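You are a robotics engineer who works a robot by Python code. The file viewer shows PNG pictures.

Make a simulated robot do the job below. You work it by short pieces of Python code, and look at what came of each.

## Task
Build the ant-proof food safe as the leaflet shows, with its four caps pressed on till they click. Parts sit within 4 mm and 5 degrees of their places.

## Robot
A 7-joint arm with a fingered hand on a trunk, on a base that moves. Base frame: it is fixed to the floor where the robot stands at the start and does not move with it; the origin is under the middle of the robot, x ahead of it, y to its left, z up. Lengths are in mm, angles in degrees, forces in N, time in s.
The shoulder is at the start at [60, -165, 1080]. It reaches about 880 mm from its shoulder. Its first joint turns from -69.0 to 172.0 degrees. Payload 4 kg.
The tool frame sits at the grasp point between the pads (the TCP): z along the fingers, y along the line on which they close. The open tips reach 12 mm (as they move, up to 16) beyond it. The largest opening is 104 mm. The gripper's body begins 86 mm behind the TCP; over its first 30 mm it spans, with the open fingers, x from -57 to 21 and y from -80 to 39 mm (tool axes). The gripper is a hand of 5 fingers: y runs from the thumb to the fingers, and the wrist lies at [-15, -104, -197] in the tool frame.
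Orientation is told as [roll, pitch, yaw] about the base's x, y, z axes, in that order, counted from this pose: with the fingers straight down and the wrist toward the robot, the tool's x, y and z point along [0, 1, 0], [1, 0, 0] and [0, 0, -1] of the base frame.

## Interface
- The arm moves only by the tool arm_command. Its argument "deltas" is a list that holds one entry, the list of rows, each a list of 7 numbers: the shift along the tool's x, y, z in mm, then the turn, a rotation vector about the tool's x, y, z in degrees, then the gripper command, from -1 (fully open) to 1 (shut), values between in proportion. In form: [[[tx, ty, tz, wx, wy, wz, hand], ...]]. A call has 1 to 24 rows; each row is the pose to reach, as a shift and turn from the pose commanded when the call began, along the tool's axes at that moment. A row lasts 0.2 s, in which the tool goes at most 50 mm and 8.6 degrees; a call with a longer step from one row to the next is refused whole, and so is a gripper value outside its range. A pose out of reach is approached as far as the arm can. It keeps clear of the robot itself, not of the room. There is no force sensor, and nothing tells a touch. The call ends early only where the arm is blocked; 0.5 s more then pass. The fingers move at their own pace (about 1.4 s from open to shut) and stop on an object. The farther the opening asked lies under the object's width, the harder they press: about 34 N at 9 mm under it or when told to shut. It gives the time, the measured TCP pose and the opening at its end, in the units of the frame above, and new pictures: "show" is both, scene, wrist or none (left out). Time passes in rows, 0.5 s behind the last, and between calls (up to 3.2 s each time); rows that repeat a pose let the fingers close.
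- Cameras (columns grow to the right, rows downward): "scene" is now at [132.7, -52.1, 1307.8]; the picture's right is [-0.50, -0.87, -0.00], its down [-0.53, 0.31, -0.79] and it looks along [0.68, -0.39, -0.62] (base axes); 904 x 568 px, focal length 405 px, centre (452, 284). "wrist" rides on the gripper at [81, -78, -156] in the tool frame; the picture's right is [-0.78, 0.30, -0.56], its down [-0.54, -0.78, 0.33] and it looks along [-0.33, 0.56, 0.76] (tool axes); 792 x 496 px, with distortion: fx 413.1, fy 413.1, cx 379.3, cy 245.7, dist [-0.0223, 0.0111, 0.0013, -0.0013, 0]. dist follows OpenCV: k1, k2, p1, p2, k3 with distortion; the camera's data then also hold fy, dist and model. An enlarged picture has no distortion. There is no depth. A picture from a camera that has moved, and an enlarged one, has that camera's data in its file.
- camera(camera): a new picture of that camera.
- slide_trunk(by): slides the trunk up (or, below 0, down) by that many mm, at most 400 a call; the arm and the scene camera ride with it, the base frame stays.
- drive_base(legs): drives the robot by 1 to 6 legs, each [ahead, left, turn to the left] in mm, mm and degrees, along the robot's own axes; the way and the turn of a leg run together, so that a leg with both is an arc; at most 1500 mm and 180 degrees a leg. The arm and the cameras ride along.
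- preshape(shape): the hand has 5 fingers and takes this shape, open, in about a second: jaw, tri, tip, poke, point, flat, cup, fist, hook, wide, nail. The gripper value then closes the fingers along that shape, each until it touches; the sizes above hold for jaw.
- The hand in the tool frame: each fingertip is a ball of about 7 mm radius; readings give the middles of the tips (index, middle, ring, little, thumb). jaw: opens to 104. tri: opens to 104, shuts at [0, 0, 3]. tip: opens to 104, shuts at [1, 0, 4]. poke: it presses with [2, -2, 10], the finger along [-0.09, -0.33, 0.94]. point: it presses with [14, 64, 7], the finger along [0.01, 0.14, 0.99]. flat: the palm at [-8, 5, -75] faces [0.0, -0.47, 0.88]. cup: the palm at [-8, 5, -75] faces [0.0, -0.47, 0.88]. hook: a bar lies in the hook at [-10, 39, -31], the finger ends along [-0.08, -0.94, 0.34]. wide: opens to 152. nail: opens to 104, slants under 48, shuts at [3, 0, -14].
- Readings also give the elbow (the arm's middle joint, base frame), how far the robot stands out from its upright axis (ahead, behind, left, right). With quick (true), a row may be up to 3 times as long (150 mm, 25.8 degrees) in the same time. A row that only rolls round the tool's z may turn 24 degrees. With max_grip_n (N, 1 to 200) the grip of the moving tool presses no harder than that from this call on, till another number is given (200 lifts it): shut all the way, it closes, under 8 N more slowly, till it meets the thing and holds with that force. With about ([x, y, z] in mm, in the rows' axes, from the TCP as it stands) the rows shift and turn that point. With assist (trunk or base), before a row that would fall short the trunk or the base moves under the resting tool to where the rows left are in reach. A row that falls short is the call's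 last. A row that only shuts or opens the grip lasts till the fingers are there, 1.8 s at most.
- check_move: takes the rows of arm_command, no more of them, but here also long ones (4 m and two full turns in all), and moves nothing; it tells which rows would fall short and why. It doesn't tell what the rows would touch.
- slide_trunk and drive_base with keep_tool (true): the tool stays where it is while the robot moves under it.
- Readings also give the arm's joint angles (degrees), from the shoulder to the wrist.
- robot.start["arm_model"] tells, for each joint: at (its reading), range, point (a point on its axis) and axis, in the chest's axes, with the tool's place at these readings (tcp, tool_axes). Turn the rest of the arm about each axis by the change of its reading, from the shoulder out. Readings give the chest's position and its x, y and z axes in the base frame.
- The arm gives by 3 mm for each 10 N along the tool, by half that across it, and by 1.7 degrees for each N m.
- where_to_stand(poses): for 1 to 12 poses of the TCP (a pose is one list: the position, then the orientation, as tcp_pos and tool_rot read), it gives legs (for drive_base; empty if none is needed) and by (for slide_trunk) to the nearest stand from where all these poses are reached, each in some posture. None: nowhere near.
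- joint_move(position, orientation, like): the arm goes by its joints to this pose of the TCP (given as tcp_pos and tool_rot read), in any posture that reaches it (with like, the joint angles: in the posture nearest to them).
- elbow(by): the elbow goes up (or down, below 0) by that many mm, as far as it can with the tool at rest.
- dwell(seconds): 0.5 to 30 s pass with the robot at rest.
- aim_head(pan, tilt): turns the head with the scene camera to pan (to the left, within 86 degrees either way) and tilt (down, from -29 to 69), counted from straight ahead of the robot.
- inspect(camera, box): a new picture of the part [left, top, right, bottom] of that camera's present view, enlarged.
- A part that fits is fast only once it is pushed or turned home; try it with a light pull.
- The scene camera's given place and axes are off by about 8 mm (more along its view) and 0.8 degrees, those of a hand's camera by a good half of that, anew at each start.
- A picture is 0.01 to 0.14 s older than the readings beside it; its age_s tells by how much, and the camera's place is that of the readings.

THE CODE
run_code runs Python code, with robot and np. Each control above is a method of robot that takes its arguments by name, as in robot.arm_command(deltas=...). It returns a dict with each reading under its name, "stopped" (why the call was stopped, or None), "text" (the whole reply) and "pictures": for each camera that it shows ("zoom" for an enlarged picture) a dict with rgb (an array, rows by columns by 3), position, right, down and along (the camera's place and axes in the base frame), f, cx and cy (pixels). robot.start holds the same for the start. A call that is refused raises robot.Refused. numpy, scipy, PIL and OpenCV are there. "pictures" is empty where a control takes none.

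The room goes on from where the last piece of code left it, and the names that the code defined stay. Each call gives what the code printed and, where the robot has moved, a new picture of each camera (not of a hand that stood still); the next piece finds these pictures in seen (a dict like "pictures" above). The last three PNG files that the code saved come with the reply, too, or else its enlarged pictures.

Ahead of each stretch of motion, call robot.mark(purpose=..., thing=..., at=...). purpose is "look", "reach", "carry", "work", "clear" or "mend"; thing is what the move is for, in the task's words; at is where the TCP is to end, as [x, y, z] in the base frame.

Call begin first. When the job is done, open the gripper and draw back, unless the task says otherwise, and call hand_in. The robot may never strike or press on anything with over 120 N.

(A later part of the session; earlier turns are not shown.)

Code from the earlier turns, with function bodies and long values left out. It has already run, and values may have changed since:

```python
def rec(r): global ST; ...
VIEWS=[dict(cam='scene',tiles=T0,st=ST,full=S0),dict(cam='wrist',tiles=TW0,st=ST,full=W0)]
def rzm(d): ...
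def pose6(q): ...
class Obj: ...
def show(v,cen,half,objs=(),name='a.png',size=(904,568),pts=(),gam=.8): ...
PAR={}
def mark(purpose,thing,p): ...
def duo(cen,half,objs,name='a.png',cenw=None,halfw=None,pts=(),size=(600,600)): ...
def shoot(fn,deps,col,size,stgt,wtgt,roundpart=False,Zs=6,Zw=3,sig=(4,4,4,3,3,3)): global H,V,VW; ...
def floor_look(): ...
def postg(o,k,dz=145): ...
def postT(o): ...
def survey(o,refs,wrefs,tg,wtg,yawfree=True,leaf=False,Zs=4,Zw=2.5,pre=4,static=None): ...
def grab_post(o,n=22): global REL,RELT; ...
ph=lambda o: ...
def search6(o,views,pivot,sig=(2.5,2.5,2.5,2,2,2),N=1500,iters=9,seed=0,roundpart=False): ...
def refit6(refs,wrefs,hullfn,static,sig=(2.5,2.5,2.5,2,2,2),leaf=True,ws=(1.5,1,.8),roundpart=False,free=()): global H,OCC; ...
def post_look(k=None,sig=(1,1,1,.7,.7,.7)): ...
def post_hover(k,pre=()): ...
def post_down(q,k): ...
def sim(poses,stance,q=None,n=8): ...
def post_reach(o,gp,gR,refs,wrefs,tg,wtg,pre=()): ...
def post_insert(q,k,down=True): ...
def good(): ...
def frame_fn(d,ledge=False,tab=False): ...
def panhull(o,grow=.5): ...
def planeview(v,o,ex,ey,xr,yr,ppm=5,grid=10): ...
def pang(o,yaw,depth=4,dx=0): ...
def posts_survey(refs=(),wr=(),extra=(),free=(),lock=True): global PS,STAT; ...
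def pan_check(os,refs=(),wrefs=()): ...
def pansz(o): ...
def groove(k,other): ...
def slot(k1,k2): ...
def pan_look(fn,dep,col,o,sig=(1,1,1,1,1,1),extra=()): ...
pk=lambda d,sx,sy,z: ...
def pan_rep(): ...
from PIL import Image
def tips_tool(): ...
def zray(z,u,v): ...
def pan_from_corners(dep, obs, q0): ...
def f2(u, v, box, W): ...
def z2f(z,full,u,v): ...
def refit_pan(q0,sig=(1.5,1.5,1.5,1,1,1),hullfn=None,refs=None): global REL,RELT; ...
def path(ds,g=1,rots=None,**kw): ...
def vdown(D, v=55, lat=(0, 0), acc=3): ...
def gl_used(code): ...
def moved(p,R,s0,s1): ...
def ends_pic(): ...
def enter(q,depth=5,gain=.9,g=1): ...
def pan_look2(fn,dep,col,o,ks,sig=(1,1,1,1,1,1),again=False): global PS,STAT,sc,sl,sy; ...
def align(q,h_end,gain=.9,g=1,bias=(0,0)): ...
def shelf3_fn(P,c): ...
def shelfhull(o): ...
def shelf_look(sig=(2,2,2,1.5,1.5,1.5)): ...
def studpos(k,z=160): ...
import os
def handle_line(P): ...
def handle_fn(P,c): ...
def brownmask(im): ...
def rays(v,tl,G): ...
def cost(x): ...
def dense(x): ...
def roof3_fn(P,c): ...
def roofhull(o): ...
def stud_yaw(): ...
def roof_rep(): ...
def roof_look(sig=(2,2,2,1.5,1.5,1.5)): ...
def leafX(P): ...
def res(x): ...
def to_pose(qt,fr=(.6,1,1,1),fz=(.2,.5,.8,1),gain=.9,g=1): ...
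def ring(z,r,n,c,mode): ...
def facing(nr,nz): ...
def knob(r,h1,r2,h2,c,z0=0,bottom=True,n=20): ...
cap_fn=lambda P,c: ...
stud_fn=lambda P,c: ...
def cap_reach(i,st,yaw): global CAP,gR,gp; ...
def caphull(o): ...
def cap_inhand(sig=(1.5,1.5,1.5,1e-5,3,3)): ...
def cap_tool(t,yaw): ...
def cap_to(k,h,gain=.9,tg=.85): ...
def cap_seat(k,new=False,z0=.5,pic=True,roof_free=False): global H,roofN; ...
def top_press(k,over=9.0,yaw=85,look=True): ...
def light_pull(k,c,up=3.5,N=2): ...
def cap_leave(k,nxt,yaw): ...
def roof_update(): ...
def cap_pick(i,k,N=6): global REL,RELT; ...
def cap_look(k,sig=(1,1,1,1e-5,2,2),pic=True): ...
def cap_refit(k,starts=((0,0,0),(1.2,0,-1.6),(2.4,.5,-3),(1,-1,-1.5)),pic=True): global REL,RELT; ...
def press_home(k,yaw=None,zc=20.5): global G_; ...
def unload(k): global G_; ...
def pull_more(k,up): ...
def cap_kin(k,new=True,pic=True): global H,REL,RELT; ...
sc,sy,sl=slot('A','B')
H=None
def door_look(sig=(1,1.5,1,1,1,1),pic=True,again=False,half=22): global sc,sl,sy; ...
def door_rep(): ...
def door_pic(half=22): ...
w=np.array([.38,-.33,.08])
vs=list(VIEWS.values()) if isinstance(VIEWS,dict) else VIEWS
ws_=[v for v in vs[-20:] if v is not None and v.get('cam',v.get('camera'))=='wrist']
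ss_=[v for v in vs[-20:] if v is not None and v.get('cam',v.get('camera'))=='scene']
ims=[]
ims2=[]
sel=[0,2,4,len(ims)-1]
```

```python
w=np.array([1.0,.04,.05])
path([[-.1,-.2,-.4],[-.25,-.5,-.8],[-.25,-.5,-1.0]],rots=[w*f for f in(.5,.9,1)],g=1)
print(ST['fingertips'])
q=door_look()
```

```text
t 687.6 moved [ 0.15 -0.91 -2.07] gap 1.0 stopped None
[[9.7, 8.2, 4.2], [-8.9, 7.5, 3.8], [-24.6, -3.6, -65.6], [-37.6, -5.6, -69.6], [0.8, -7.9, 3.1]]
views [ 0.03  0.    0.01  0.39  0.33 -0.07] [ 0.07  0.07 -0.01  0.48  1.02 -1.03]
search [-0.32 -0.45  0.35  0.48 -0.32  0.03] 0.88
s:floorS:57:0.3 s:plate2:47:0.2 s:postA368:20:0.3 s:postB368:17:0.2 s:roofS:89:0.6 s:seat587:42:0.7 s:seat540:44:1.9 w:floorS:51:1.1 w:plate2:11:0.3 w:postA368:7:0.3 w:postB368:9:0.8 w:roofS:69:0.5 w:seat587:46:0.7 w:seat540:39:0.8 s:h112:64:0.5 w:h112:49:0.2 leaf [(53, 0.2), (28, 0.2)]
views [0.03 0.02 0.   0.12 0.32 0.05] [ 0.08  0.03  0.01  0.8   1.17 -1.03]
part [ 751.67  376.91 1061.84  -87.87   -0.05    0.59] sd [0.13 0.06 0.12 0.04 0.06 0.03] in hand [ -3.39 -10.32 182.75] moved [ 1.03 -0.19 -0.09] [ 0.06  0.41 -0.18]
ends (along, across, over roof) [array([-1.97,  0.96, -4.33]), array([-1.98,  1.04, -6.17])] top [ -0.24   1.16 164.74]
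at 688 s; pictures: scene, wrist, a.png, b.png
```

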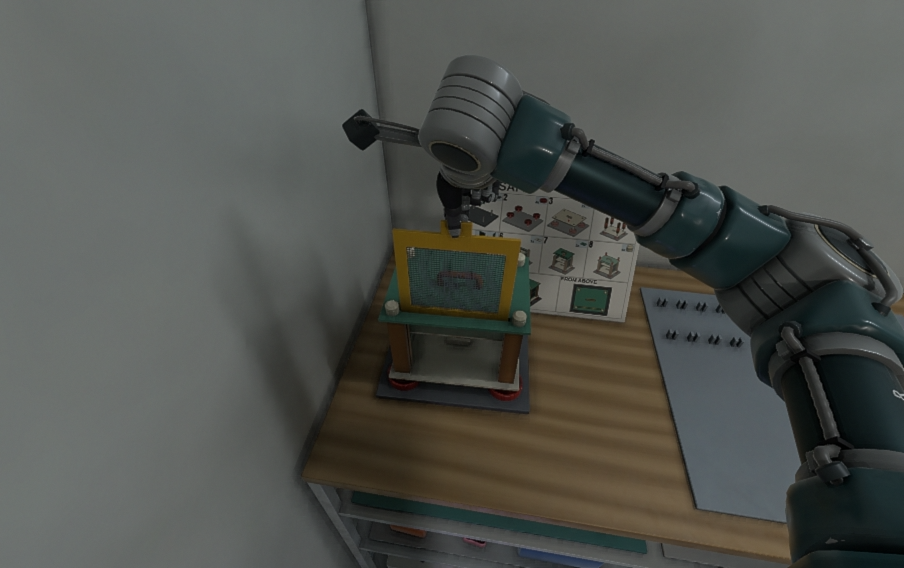

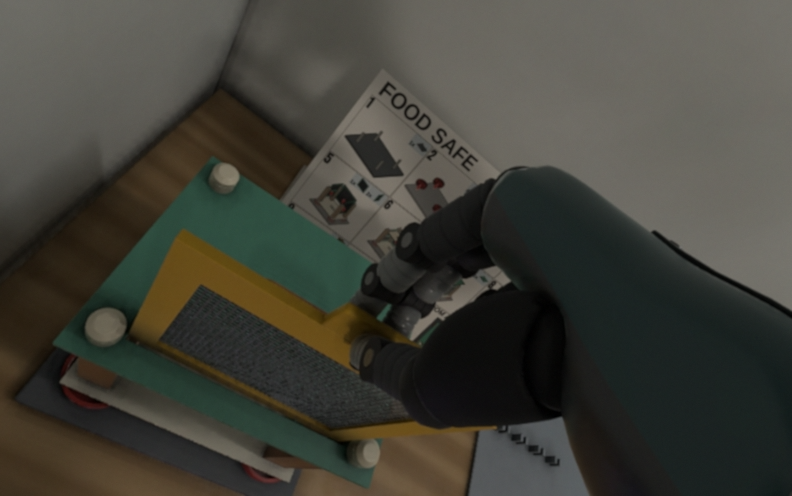

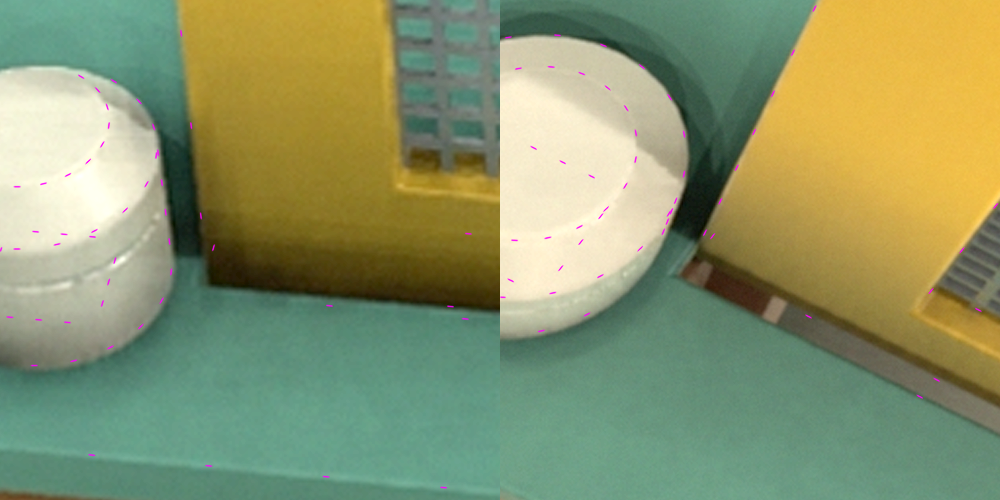

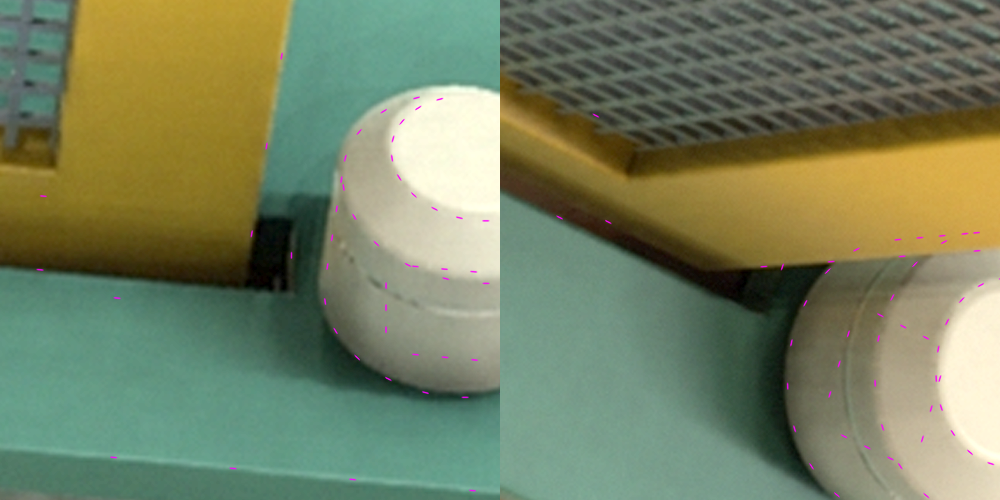

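```python
path([[-.5,-.8,.5],[-.95,-1.5,.5],[-.95,-1.5,.3]],g=1)
print(ST['fingertips'])
q=door_look()
```

```text
t 688.4 moved [-1.64 -2.88  0.44] gap 1.3 stopped None
[[9.7, 8.2, 4.2], [-10.5, 6.9, 3.3], [-24.6, -3.6, -65.6], [-37.6, -5.6, -69.6], [0.8, -7.9, 3.1]]
views [ 0.02  0.    0.01  0.41  0.3  -0.1 ] [ 0.11  0.03 -0.04 -0.35  0.36 -1.19]
search [-0.01 -0.14  0.06  0.62 -0.6  -0.64] 0.87
s:floorS:57:0.2 s:plate2:47:0.2 s:postA368:20:0.2 s:postB368:17:0.2 s:roofS:89:0.6 s:seat587:43:0.7 s:seat540:44:1.8 w:floorS:51:1.0 w:plate2:13:0.4 w:postA368:7:0.2 w:postB368:9:0.9 w:roofS:70:0.4 w:seat587:43:0.7 w:seat540:37:0.8 s:h113:64:0.5 w:h113:50:0.2 leaf [(54, 0.2), (29, 0.2)]
views [0.02 0.02 0.   0.21 0.29 0.  ] [ 0.12 -0.   -0.02 -0.04  0.49 -1.22]
part [ 751.04  376.92 1062.24  -88.26    0.19    1.13] sd [0.13 0.06 0.12 0.04 0.06 0.03] in hand [ -1.64  -9.33 182.81] moved [1.75 0.99 0.06] [-0.29  0.55  0.38]
ends (along, across, over roof) [array([-1.99,  0.94, -3.09]), array([-2.03, -0.19, -6.62])] top [  1.33  -0.21 165.11]
at 688 s; pictures: scene, wrist, a.png, b.png
```

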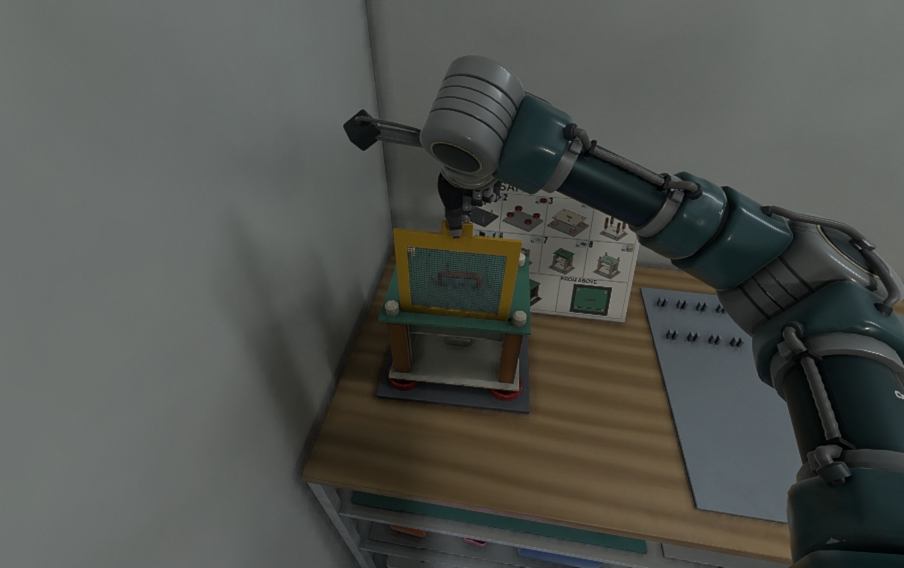

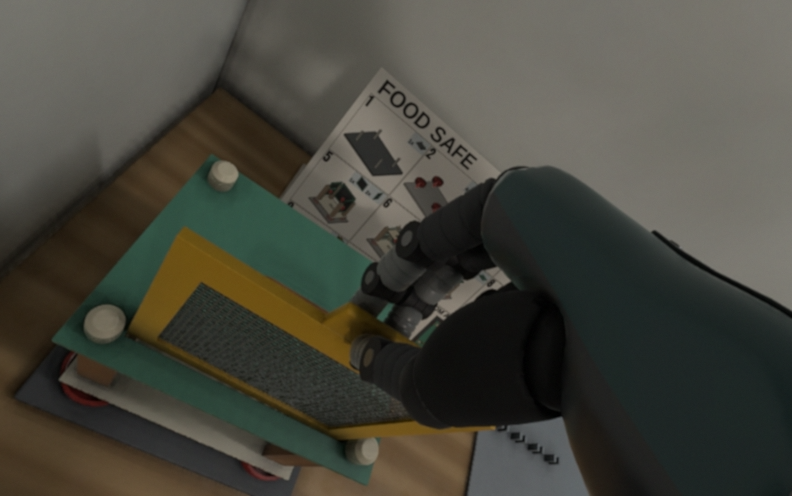

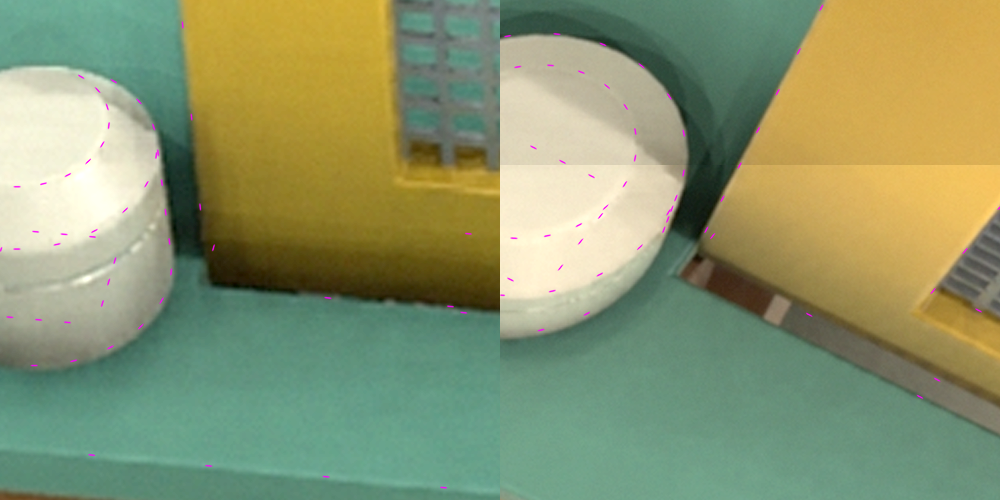

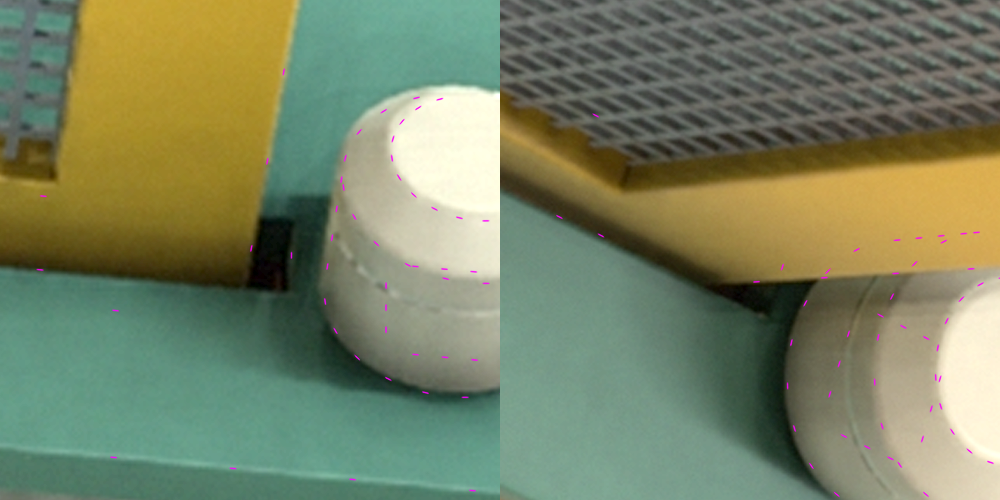

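```python
path([[0,-1,-.7],[.05,-2.2,-1.2],[.1,-2.6,-1.2]],rots=[[0,0,.2*f] for f in(.5,1,1)],g=1)
print(ST['fingertips'])
q=door_look()
```

```text
t 689.1 moved [-0.88 -1.35  0.26] gap 1.3 stopped None
[[9.7, 8.2, 4.2], [-10.5, 6.9, 3.3], [-24.6, -3.6, -65.6], [-37.6, -5.6, -69.6], [0.8, -7.9, 3.1]]
views [ 0.02  0.01  0.01  0.42  0.22 -0.04] [ 0.1   0.12  0.03 -0.67  1.08  0.37]
search [-0.24 -0.21 -0.07  0.57 -0.73 -0.21] 0.88
s:floorS:56:0.2 s:plate2:47:0.2 s:postA368:20:0.3 s:postB368:16:0.3 s:roofS:89:0.6 s:seat587:42:0.6 s:seat540:44:1.9 w:floorS:51:1.0 w:plate2:13:0.4 w:postA368:7:0.2 w:postB368:10:0.7 w:roofS:70:0.4 w:seat587:47:0.8 w:seat540:37:0.8 s:h114:64:0.5 w:h114:49:0.2 leaf [(54, 0.2), (27, 0.3)]
views [0.02 0.02 0.   0.18 0.17 0.07] [ 0.12  0.08  0.06 -0.32  1.32  0.36]
part [ 751.47  376.54 1060.88  -87.81    0.52    1.68] sd [0.13 0.06 0.12 0.04 0.06 0.03] in hand [ -0.08  -7.94 183.02] moved [1.55 1.39 0.21] [-0.43  0.48  0.1 ]
ends (along, across, over roof) [array([-1.58,  0.65, -3.58]), array([-1.66,  0.93, -8.84])] top [  3.38  -0.73 163.71]
at 689 s; pictures: scene, wrist, a.png, b.png
```

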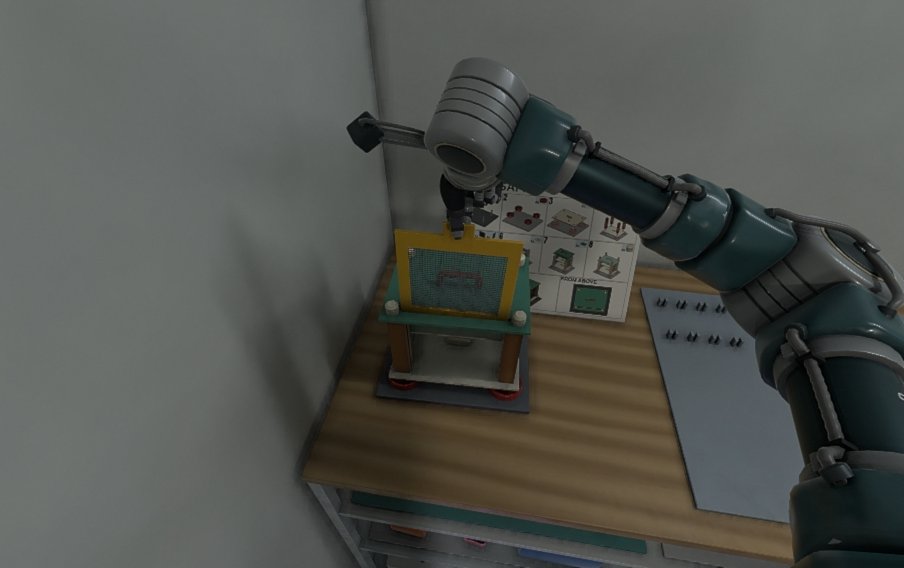

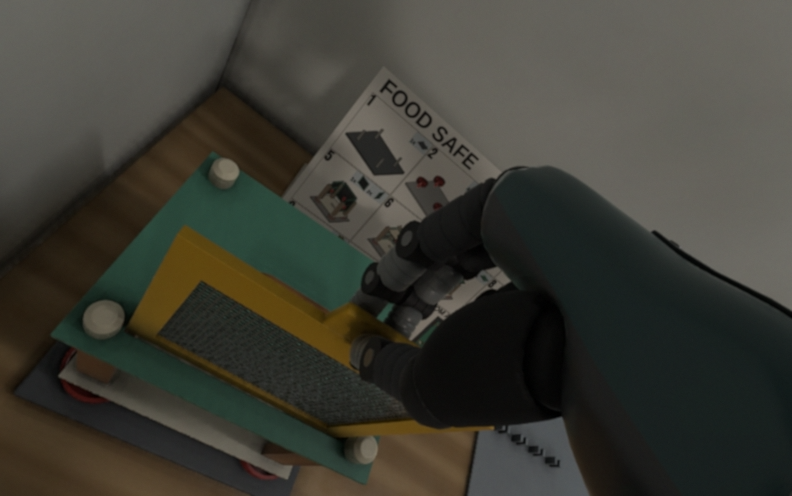

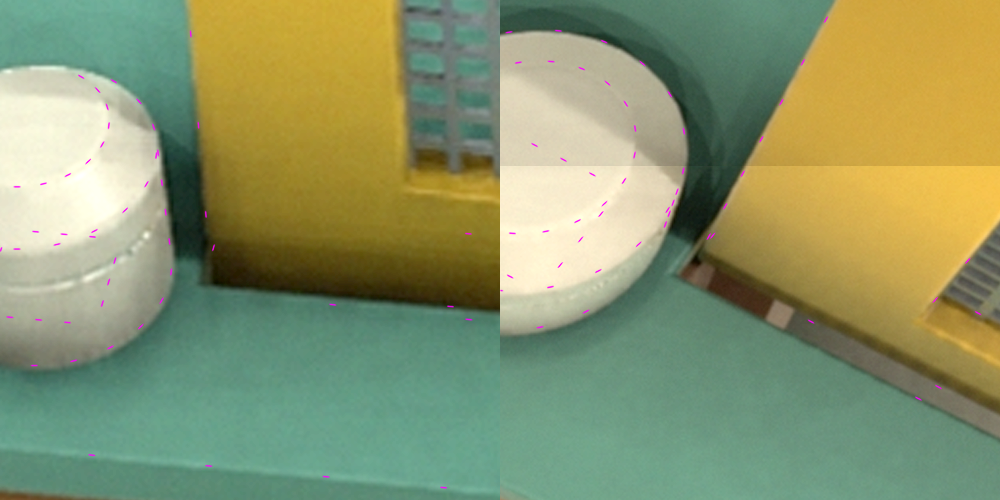

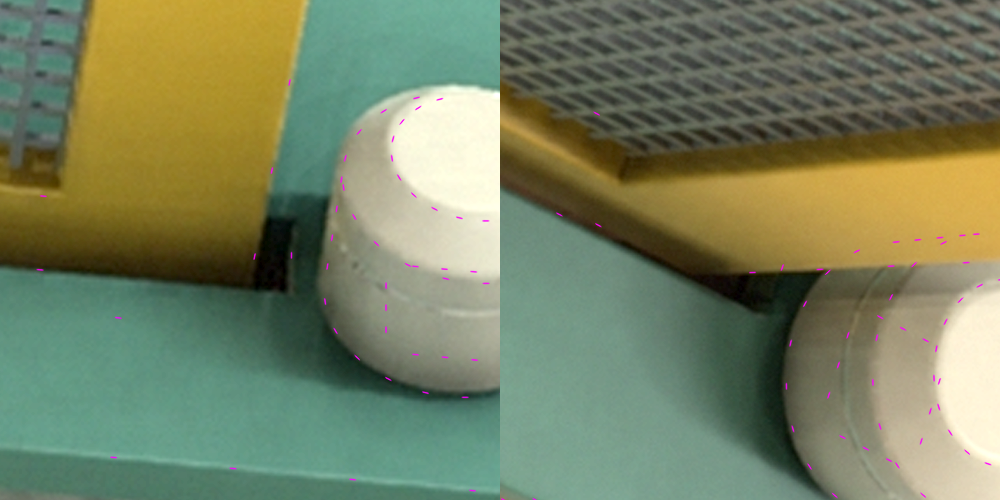

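```python
w=np.array([-.7,.15,.05])
path([[0,0,-.3],[0,0,-.5],[0,0,-.5]],rots=[w*f for f in(.5,.9,1)],g=1)
print(ST['fingertips'])
q=door_look()
```

```text
t 689.8 moved [-0.7  -0.45 -0.15] gap 1.8 stopped None
[[9.7, 8.2, 4.2], [-10.5, 6.9, 3.3], [-24.6, -3.6, -65.6], [-37.6, -5.6, -69.6], [-0.3, -7.9, 3.1]]
views [ 0.02  0.01  0.01  0.31  0.26 -0.08] [0.32 0.1  0.27 0.06 1.32 1.14]
search [-0.22 -0.32  0.25  0.19 -0.11  0.16] 0.87
s:floorS:57:0.2 s:plate2:47:0.2 s:postA368:19:0.3 s:postB368:17:0.4 s:roofS:90:0.7 s:seat587:43:0.8 s:seat540:41:2.2 w:floorS:51:1.0 w:plate2:13:0.4 w:postA368:7:0.2 w:postB368:9:0.9 w:roofS:69:0.4 w:seat587:47:0.6 w:seat540:34:0.8 s:h115:64:0.3 w:h115:51:0.2 leaf [(54, 0.2), (29, 0.2)]
views [ 0.02  0.03 -0.   -0.05  0.22  0.07] [0.34 0.06 0.29 0.43 1.48 1.13]
part [ 750.2   374.11 1060.72  -87.58   -0.01    1.23] sd [0.13 0.06 0.12 0.04 0.06 0.03] in hand [  0.42  -8.75 182.78] moved [ 0.5  -0.81 -0.24] [ 0.25  0.2  -0.27]
ends (along, across, over roof) [array([ 0.79, -1.07, -4.44]), array([ 0.75, -0.07, -8.29])] top [  4.42  -0.51 163.59]
at 690 s; pictures: scene, wrist, a.png, b.png
```

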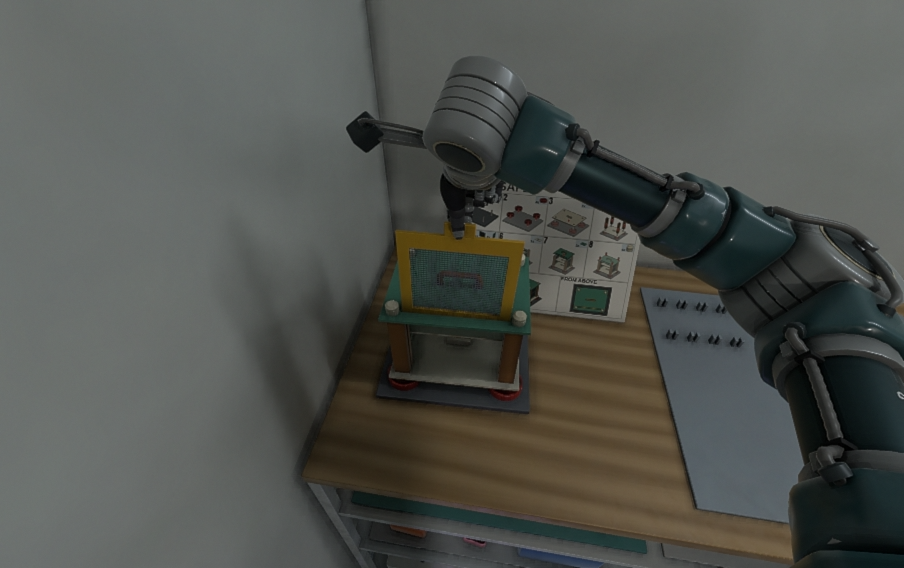

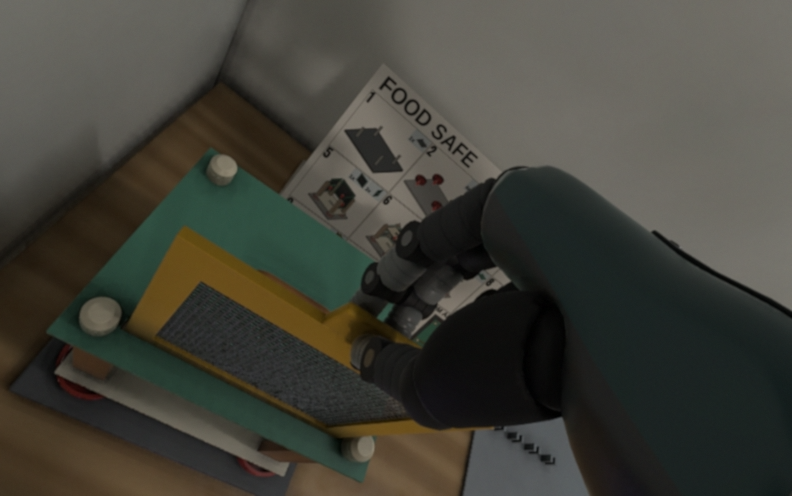

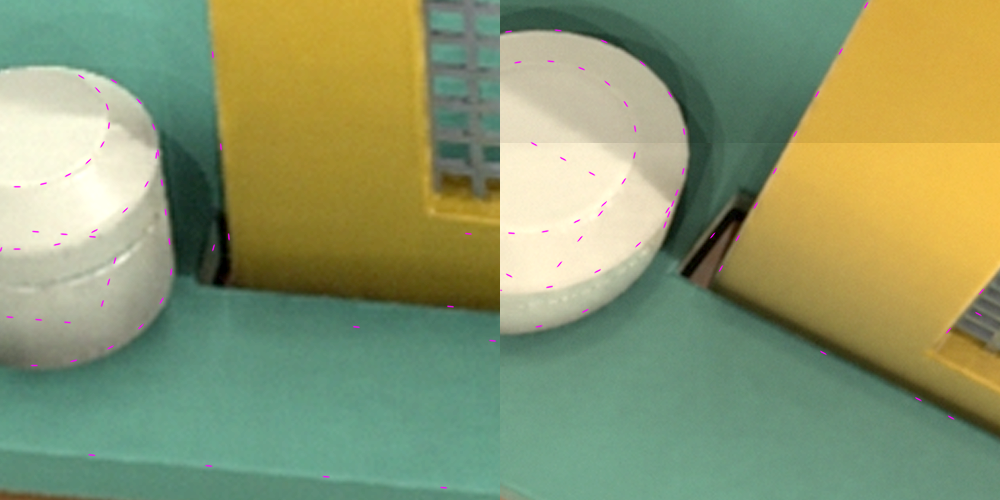

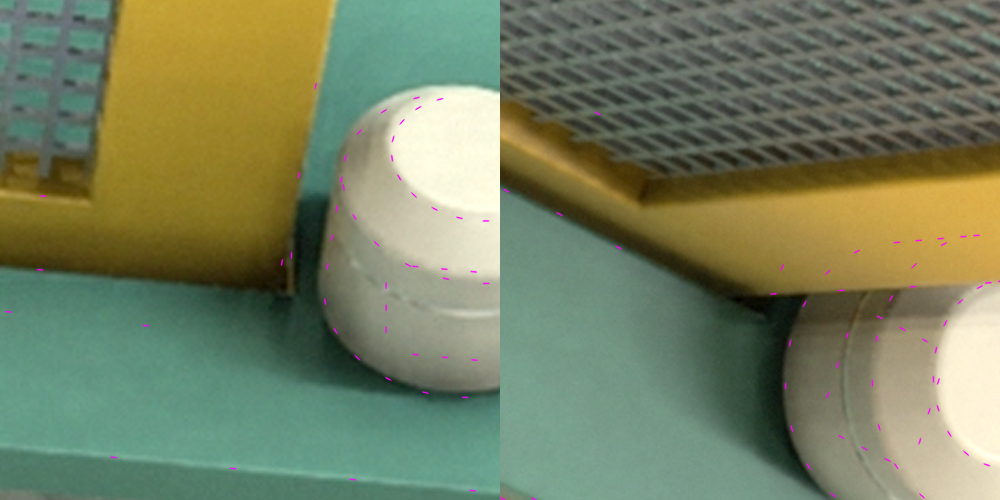

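```python
w=np.array([0,0,-.2])
path([[.35,.2,-.2],[.7,.4,-.4],[.7,.4,-.5]],rots=[w*f for f in(.5,1,1)],g=1)
print(ST['fingertips'])
q=door_look()
```

```text
t 690.8 moved [ 3.09  1.49 -0.45] gap 1.8 stopped None
[[9.7, 8.2, 4.2], [-10.5, 6.9, 3.3], [-24.6, -3.6, -65.6], [-37.6, -5.6, -69.6], [-0.3, -7.9, 3.1]]
views [ 0.02  0.01  0.    0.18  0.19 -0.05] [ 0.06  0.08  0.06 -0.12  2.85  0.04]
search [-0.28 -0.23  0.27 -0.01 -0.26  0.04] 0.88
s:floorS:57:0.2 s:plate2:47:0.1 s:postA368:18:0.3 s:postB368:17:0.4 s:roofS:90:0.7 s:seat587:42:0.8 s:seat540:41:1.9 w:floorS:51:1.0 w:plate2:13:0.4 w:postA368:7:0.3 w:postB368:9:0.8 w:roofS:69:0.4 w:seat587:46:0.7 w:seat540:33:0.7 s:h116:64:0.5 w:h116:51:0.2 leaf [(55, 0.2), (29, 0.2)]
views [ 0.02  0.03 -0.   -0.1   0.16  0.08] [0.08 0.04 0.07 0.17 3.01 0.04]
part [ 749.67  374.05 1060.31  -87.42   -0.37    1.05] sd [0.13 0.06 0.12 0.04 0.06 0.03] in hand [  0.2   -9.09 182.69] moved [-0.22 -0.34 -0.09] [ 0.12 -0.05 -0.15]
ends (along, across, over roof) [array([ 0.82, -1.84, -5.13]), array([ 0.79, -0.37, -8.42])] top [  3.91   0.03 163.19]
at 691 s; pictures: scene, wrist, a.png, b.png
```

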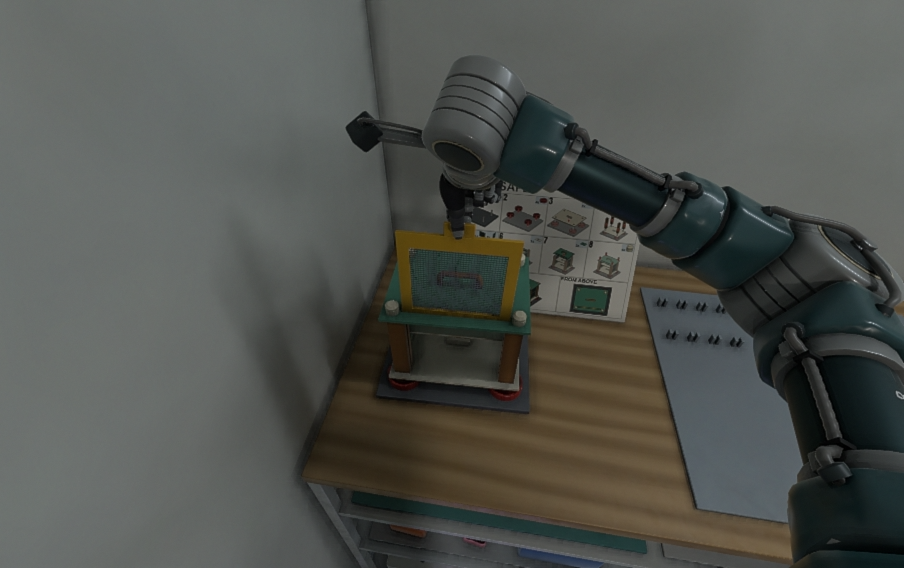

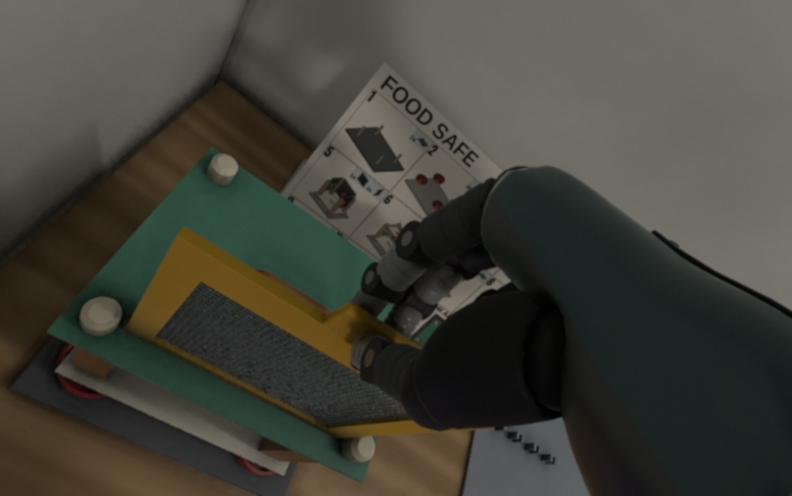

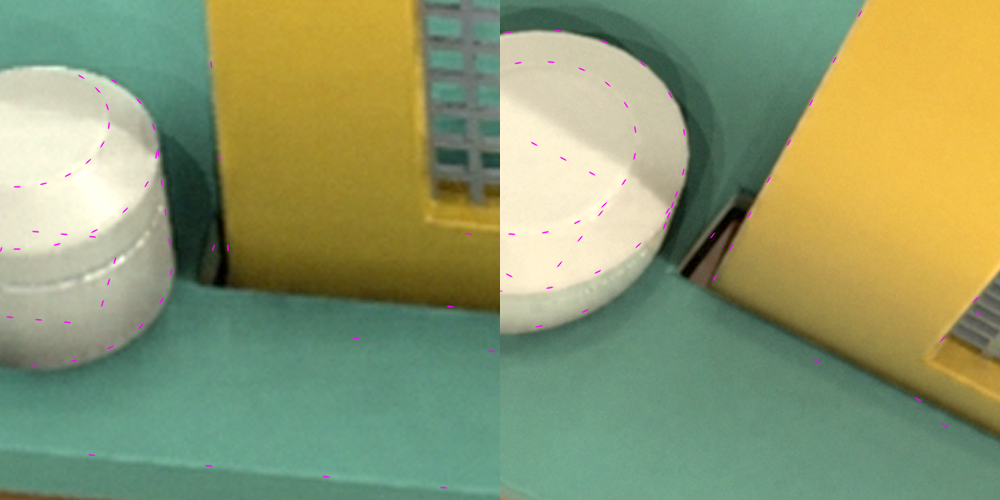

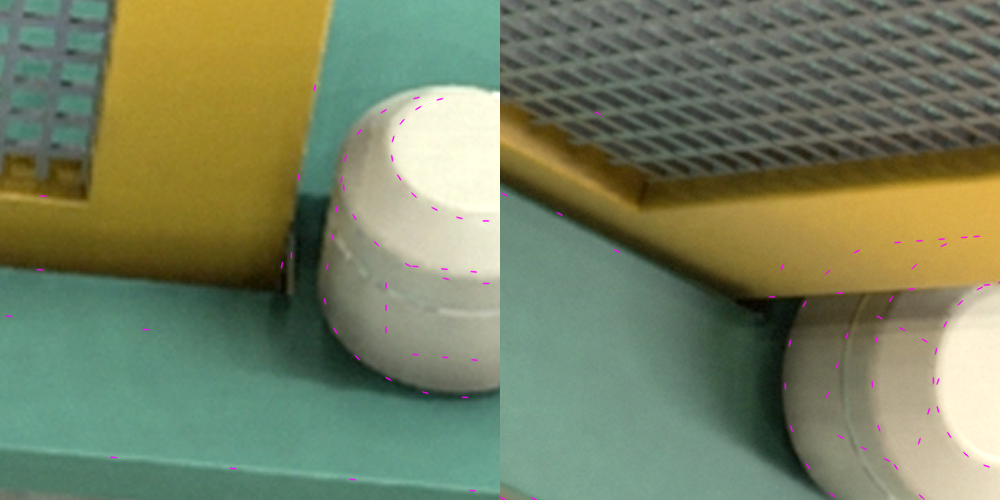

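```python
path([[0,0,-.8],[.3,0,-1.4],[.7,0,-1.6],[1.1,0,-1.8],[1.4,0,-2.0]],rots=[[0,0,y] for y in(0,-.15,-.45,-.7,-.85)],g=1)
print(ST['fingertips'])
q=door_look()
```

```text
t 692.2 moved [ 0.01 -1.89 -3.29] gap 0.3 stopped None
[[7.6, 7.9, 3.5], [-9.0, 7.7, 3.9], [-24.6, -3.6, -65.6], [-37.6, -5.6, -69.6], [-0.9, -8.5, 3.1]]
views [ 0.02  0.01 -0.    0.15  0.21  0.  ] [ 0.07  0.06  0.01 -0.77 -0.34 -0.37]
search [-0.12 -0.55 -0.05 -0.06 -0.03  0.36] 0.87
s:floorS:57:0.3 s:plate2:47:0.2 s:postA368:20:0.4 s:postB368:17:0.4 s:roofS:90:0.6 s:seat587:42:0.7 s:seat540:42:2.1 w:floorS:51:1.1 w:plate2:12:0.3 w:postA368:6:0.3 w:postB368:8:0.8 w:roofS:71:0.5 w:seat587:47:0.8 w:seat540:37:0.8 s:h117:64:0.4 w:h117:51:0.3 leaf [(53, 0.2), (30, 0.2)]
views [ 0.02  0.03 -0.01 -0.24  0.14  0.15] [ 0.09  0.02  0.03 -0.39 -0.11 -0.38]
part [ 750.93  374.31 1057.98  -87.67   -0.62    1.07] sd [0.13 0.06 0.12 0.04 0.06 0.03] in hand [ -0.36 -10.25 182.83] moved [-0.56 -1.16  0.13] [ 0.41 -0.05 -0.51]
ends (along, across, over roof) [array([ 0.61, -0.17, -7.44]), array([  0.58,   0.51, -10.78])] top [  3.75   2.02 160.85]
at 692 s; pictures: scene, wrist, a.png, b.png
```

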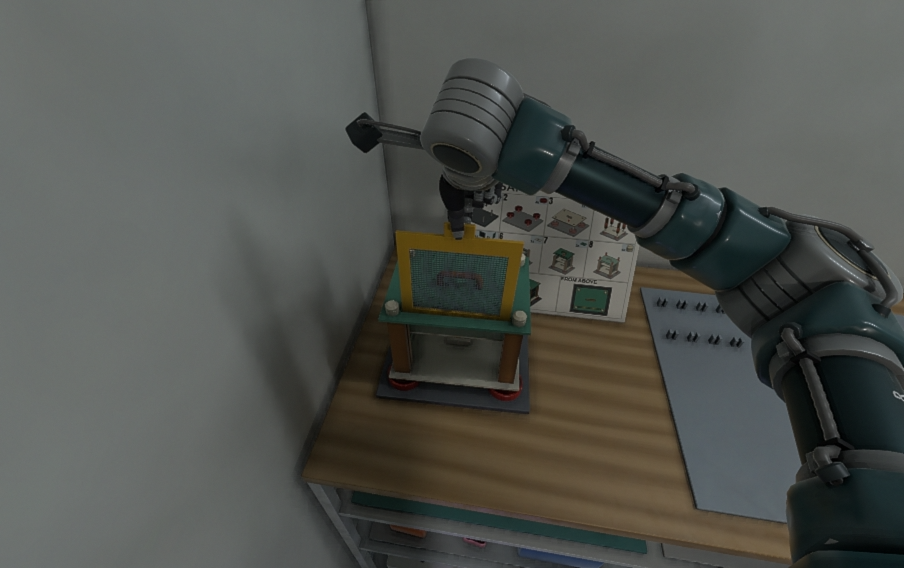

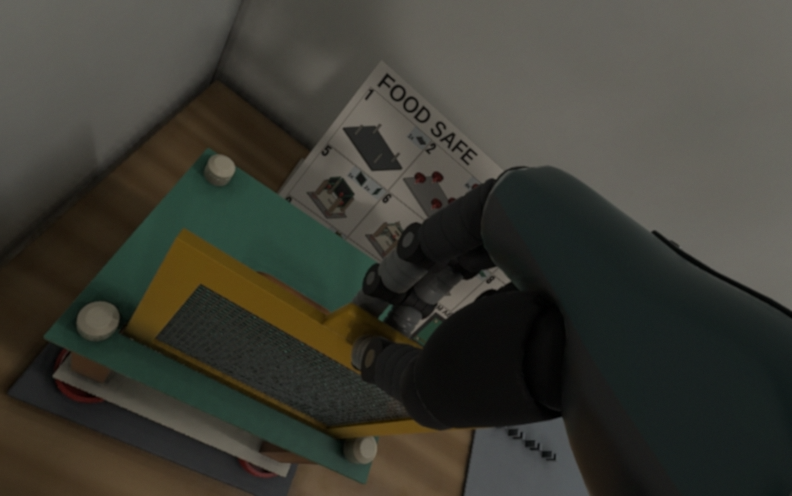

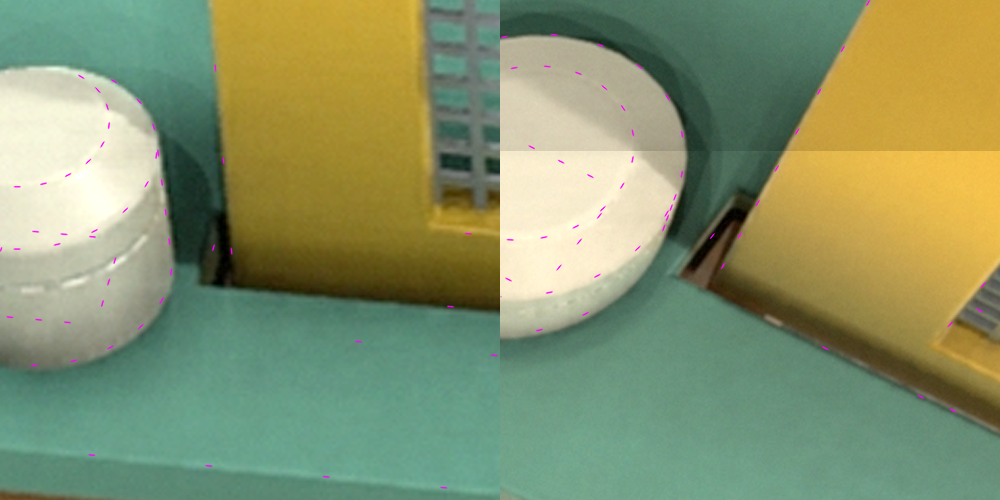

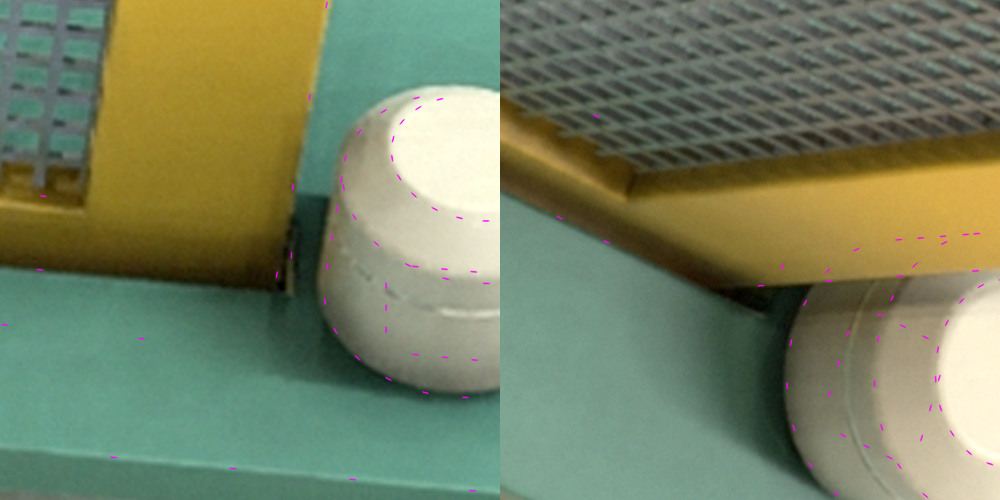

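```python
mark('work','door',[751,375,1085])
zs=[-2,-6,-12,-19,-26,-30];fr=[.05,.25,.55,.85,1,1]
w=np.array([-1.0,-.55,0])
path([[-2.0*f,3.4*f,z] for f,z in zip(fr,zs)],rots=[w*f for f in fr],g=1)
print(ST['fingertips'])
q=door_look(pic=False)
x=sc+[0,0,-10];duo(x,125,[H],cenw=x,halfw=125,size=(650,650))
```

```text
t 693.7 moved [ -1.32   3.46 -29.38] gap 0.3 stopped None
[[7.6, 7.9, 3.5], [-9.0, 7.7, 3.9], [-24.6, -3.6, -65.6], [-37.6, -5.6, -69.6], [-0.9, -8.5, 3.1]]
views [0.02 0.   0.01 0.29 0.31 0.03] [ 0.09  0.04  0.02  0.27  1.27 -0.47]
search [ 0.08 -0.55 -0.41  0.49 -0.23  0.57] 0.87
s:floorS:57:0.2 s:plate2:47:0.2 s:postA368:18:0.3 s:postB368:18:0.2 s:roofS:92:0.6 s:seat587:43:0.9 s:seat540:43:2.2 w:floorS:48:1.2 w:plate2:12:0.4 w:postA368:7:0.3 w:postB368:10:1.0 w:roofS:72:0.6 w:seat587:48:0.9 w:seat540:38:0.9 s:h118:72:0.4 w:h118:45:0.3 leaf [(39, 0.2), (30, 0.2)]
views [ 0.01  0.03 -0.   -0.05  0.2   0.16] [ 0.12  0.01  0.04  0.55  1.54 -0.46]
part [ 750.82  374.04 1028.17  -87.31   -0.01    0.46] sd [0.1  0.07 0.1  0.04 0.03 0.03] in hand [  0.72  -9.88 183.2 ] moved [1.08 0.38 0.37] [-0.1   0.47 -0.62]
ends (along, across, over roof) [array([  0.87,  -0.87, -38.2 ]), array([  0.85,   0.96, -39.63])] top [  2.22   0.08 131.08]
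at 694 s; pictures: scene, wrist, a.png
```

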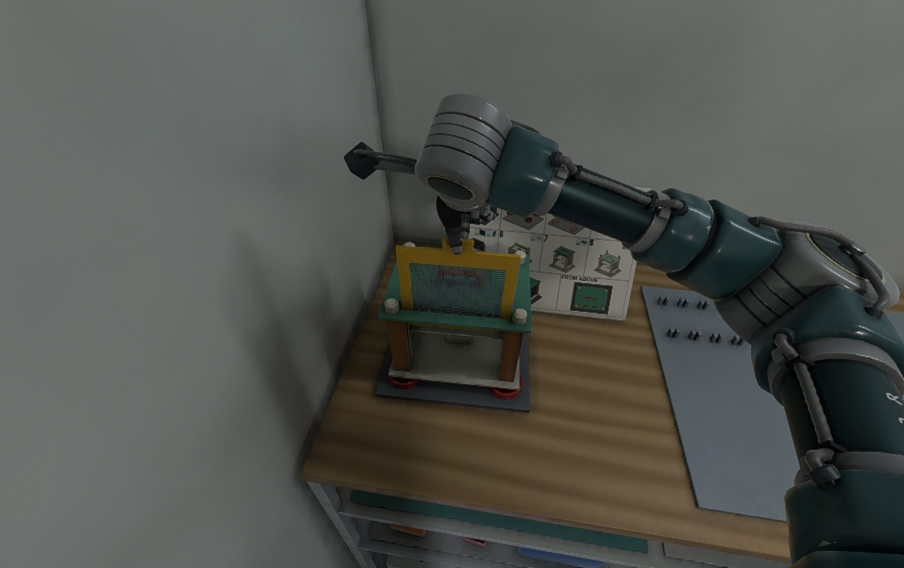

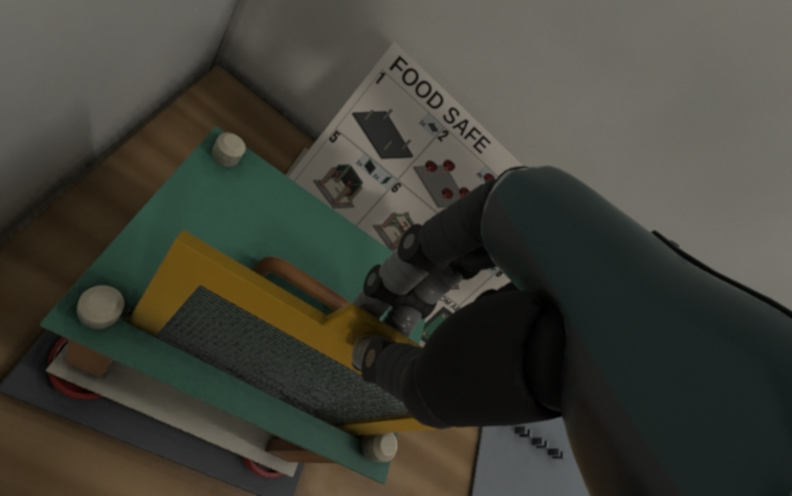

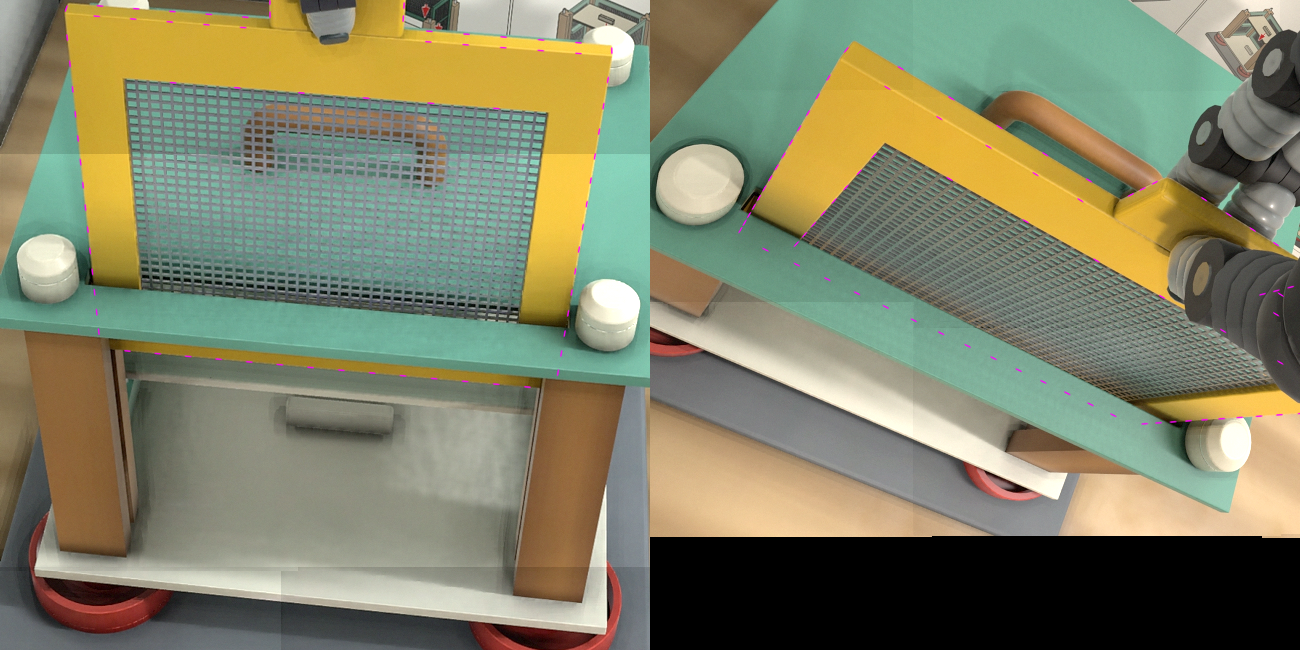

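```python
print([k for k in PAR if 'shel' in k.lower()]);
for k in PAR:
    if 'shel' in k.lower(): print(k,PAR[k])
ims=[]
for l in(-75,0,75):
    x=sc+rzm(sy)@[l,5,0];x[2]=992;show(V,x,30,[H],name='t.png',size=(450,450));ims.append(np.array(Image.open('t.png')))
Image.fromarray(np.hstack(ims)).save('a.png');os.remove('t.png')
```

```text
['dshelf', 'shelf', 'tshelf', 'shelf3', 'shelfS']
dshelf [189.54 106.59]
shelf [ 654.63 -398.39  862.77   93.55    0.      0.  ]
tshelf [4. 0. 0.]
shelf3 [ 654.9  -398.46  862.4    93.56    0.      0.  ]
shelfS [822.71 377.48 988.46  92.54  -0.18  -0.35]
at 694 s; pictures: a.png
```

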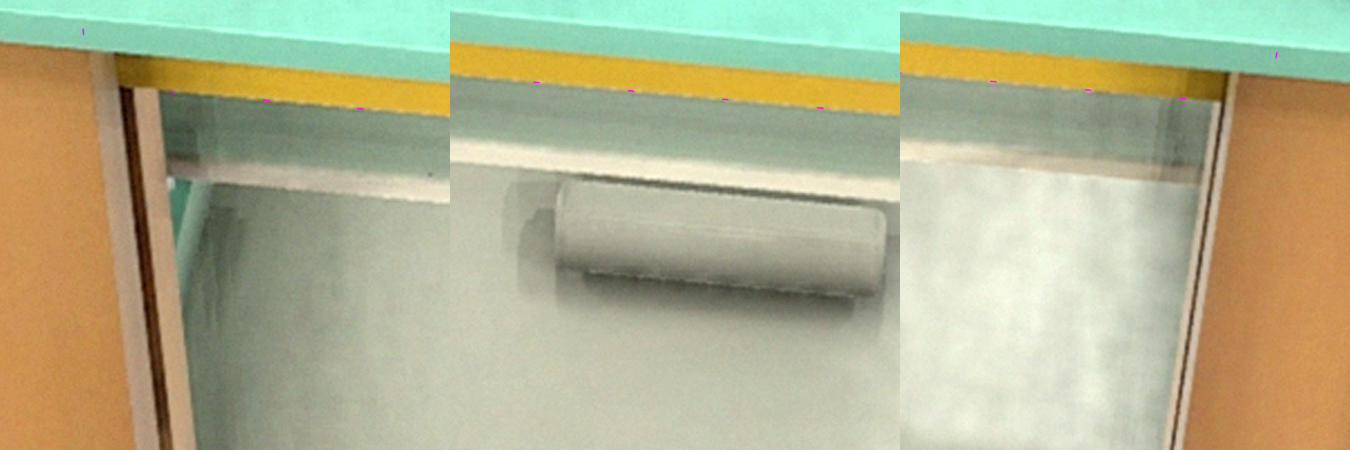

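```python
Rs,ts=pose6(PAR['shelfS']);L_,W_=PAR['dshelf'][:2]
fe=[ts+Rs@[x,s*W_/2,z] for x in np.linspace(-75,75,7) for s in(-1,1) for z in(0,-4)]
fe=[x for x in fe if x[0]<800]
show(V,sc+[15,0,-72],100,[],name='b.png',size=(900,900),pts=fe)
D=-(q[2]-901.1)+1.0
ds=vdown(D,60);n=len(ds);fr=[min(1,(i+1)/5) for i in range(n)]
w=np.array([-.4,0,-.8])
path([[0,1.7*f,d[2]] for f,d in zip(fr,ds)],rots=[w*f for f in fr],g=1)
print(ST['fingertips'])
q=door_look(pic=False)
x=sc+[0,0,-60];duo(x,135,[H],cenw=x,halfw=135,size=(650,650))
```

```text
t 696.7 moved [  -0.96    3.11 -124.99] gap 0.2 stopped None
[[8.2, 7.4, 4.0], [-9.0, 7.7, 3.9], [-24.6, -3.6, -65.6], [-37.6, -5.6, -69.6], [-0.9, -8.5, 3.1]]
views [0.01 0.01 0.   0.24 0.15 0.11] [ 0.06 -0.09 -0.02 -0.02  1.14  0.33]
search [ 0.05 -0.22 -0.69 -0.26 -0.34  0.34] 0.92
s:floorS:57:0.2 s:plate2:47:0.1 s:postA368:12:0.3 s:postB368:12:0.0 s:roofS:75:0.5 s:seat587:39:0.9 s:seat540:42:1.9 w:floorS:40:0.3 w:plate2:10:0.2 w:postA368:9:0.2 w:postB368:8:0.5 w:roofS:58:0.5 w:seat587:39:1.0 w:seat540:14:1.0 s:h119:38:0.2 w:h119:36:0.2 leaf [(50, 0.2), (26, 0.2)]
views [0.01 0.01 0.   0.22 0.04 0.08] [ 0.06 -0.1  -0.02  0.05  1.16  0.29]
part [750.65 374.57 901.98 -87.64   0.07  -0.55] sd [0.08 0.13 0.15 0.05 0.03 0.05] in hand [ -0.74  -9.25 183.56] moved [-1.46  0.62  0.36] [-0.17 -0.48 -0.24]
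ends (along, across, over roof) [array([   0.33,   -0.51, -165.96]), array([   0.32,    0.31, -164.25])] top [-1.3  -0.32  4.89]
at 697 s; pictures: scene, wrist, b.png, a.png
```

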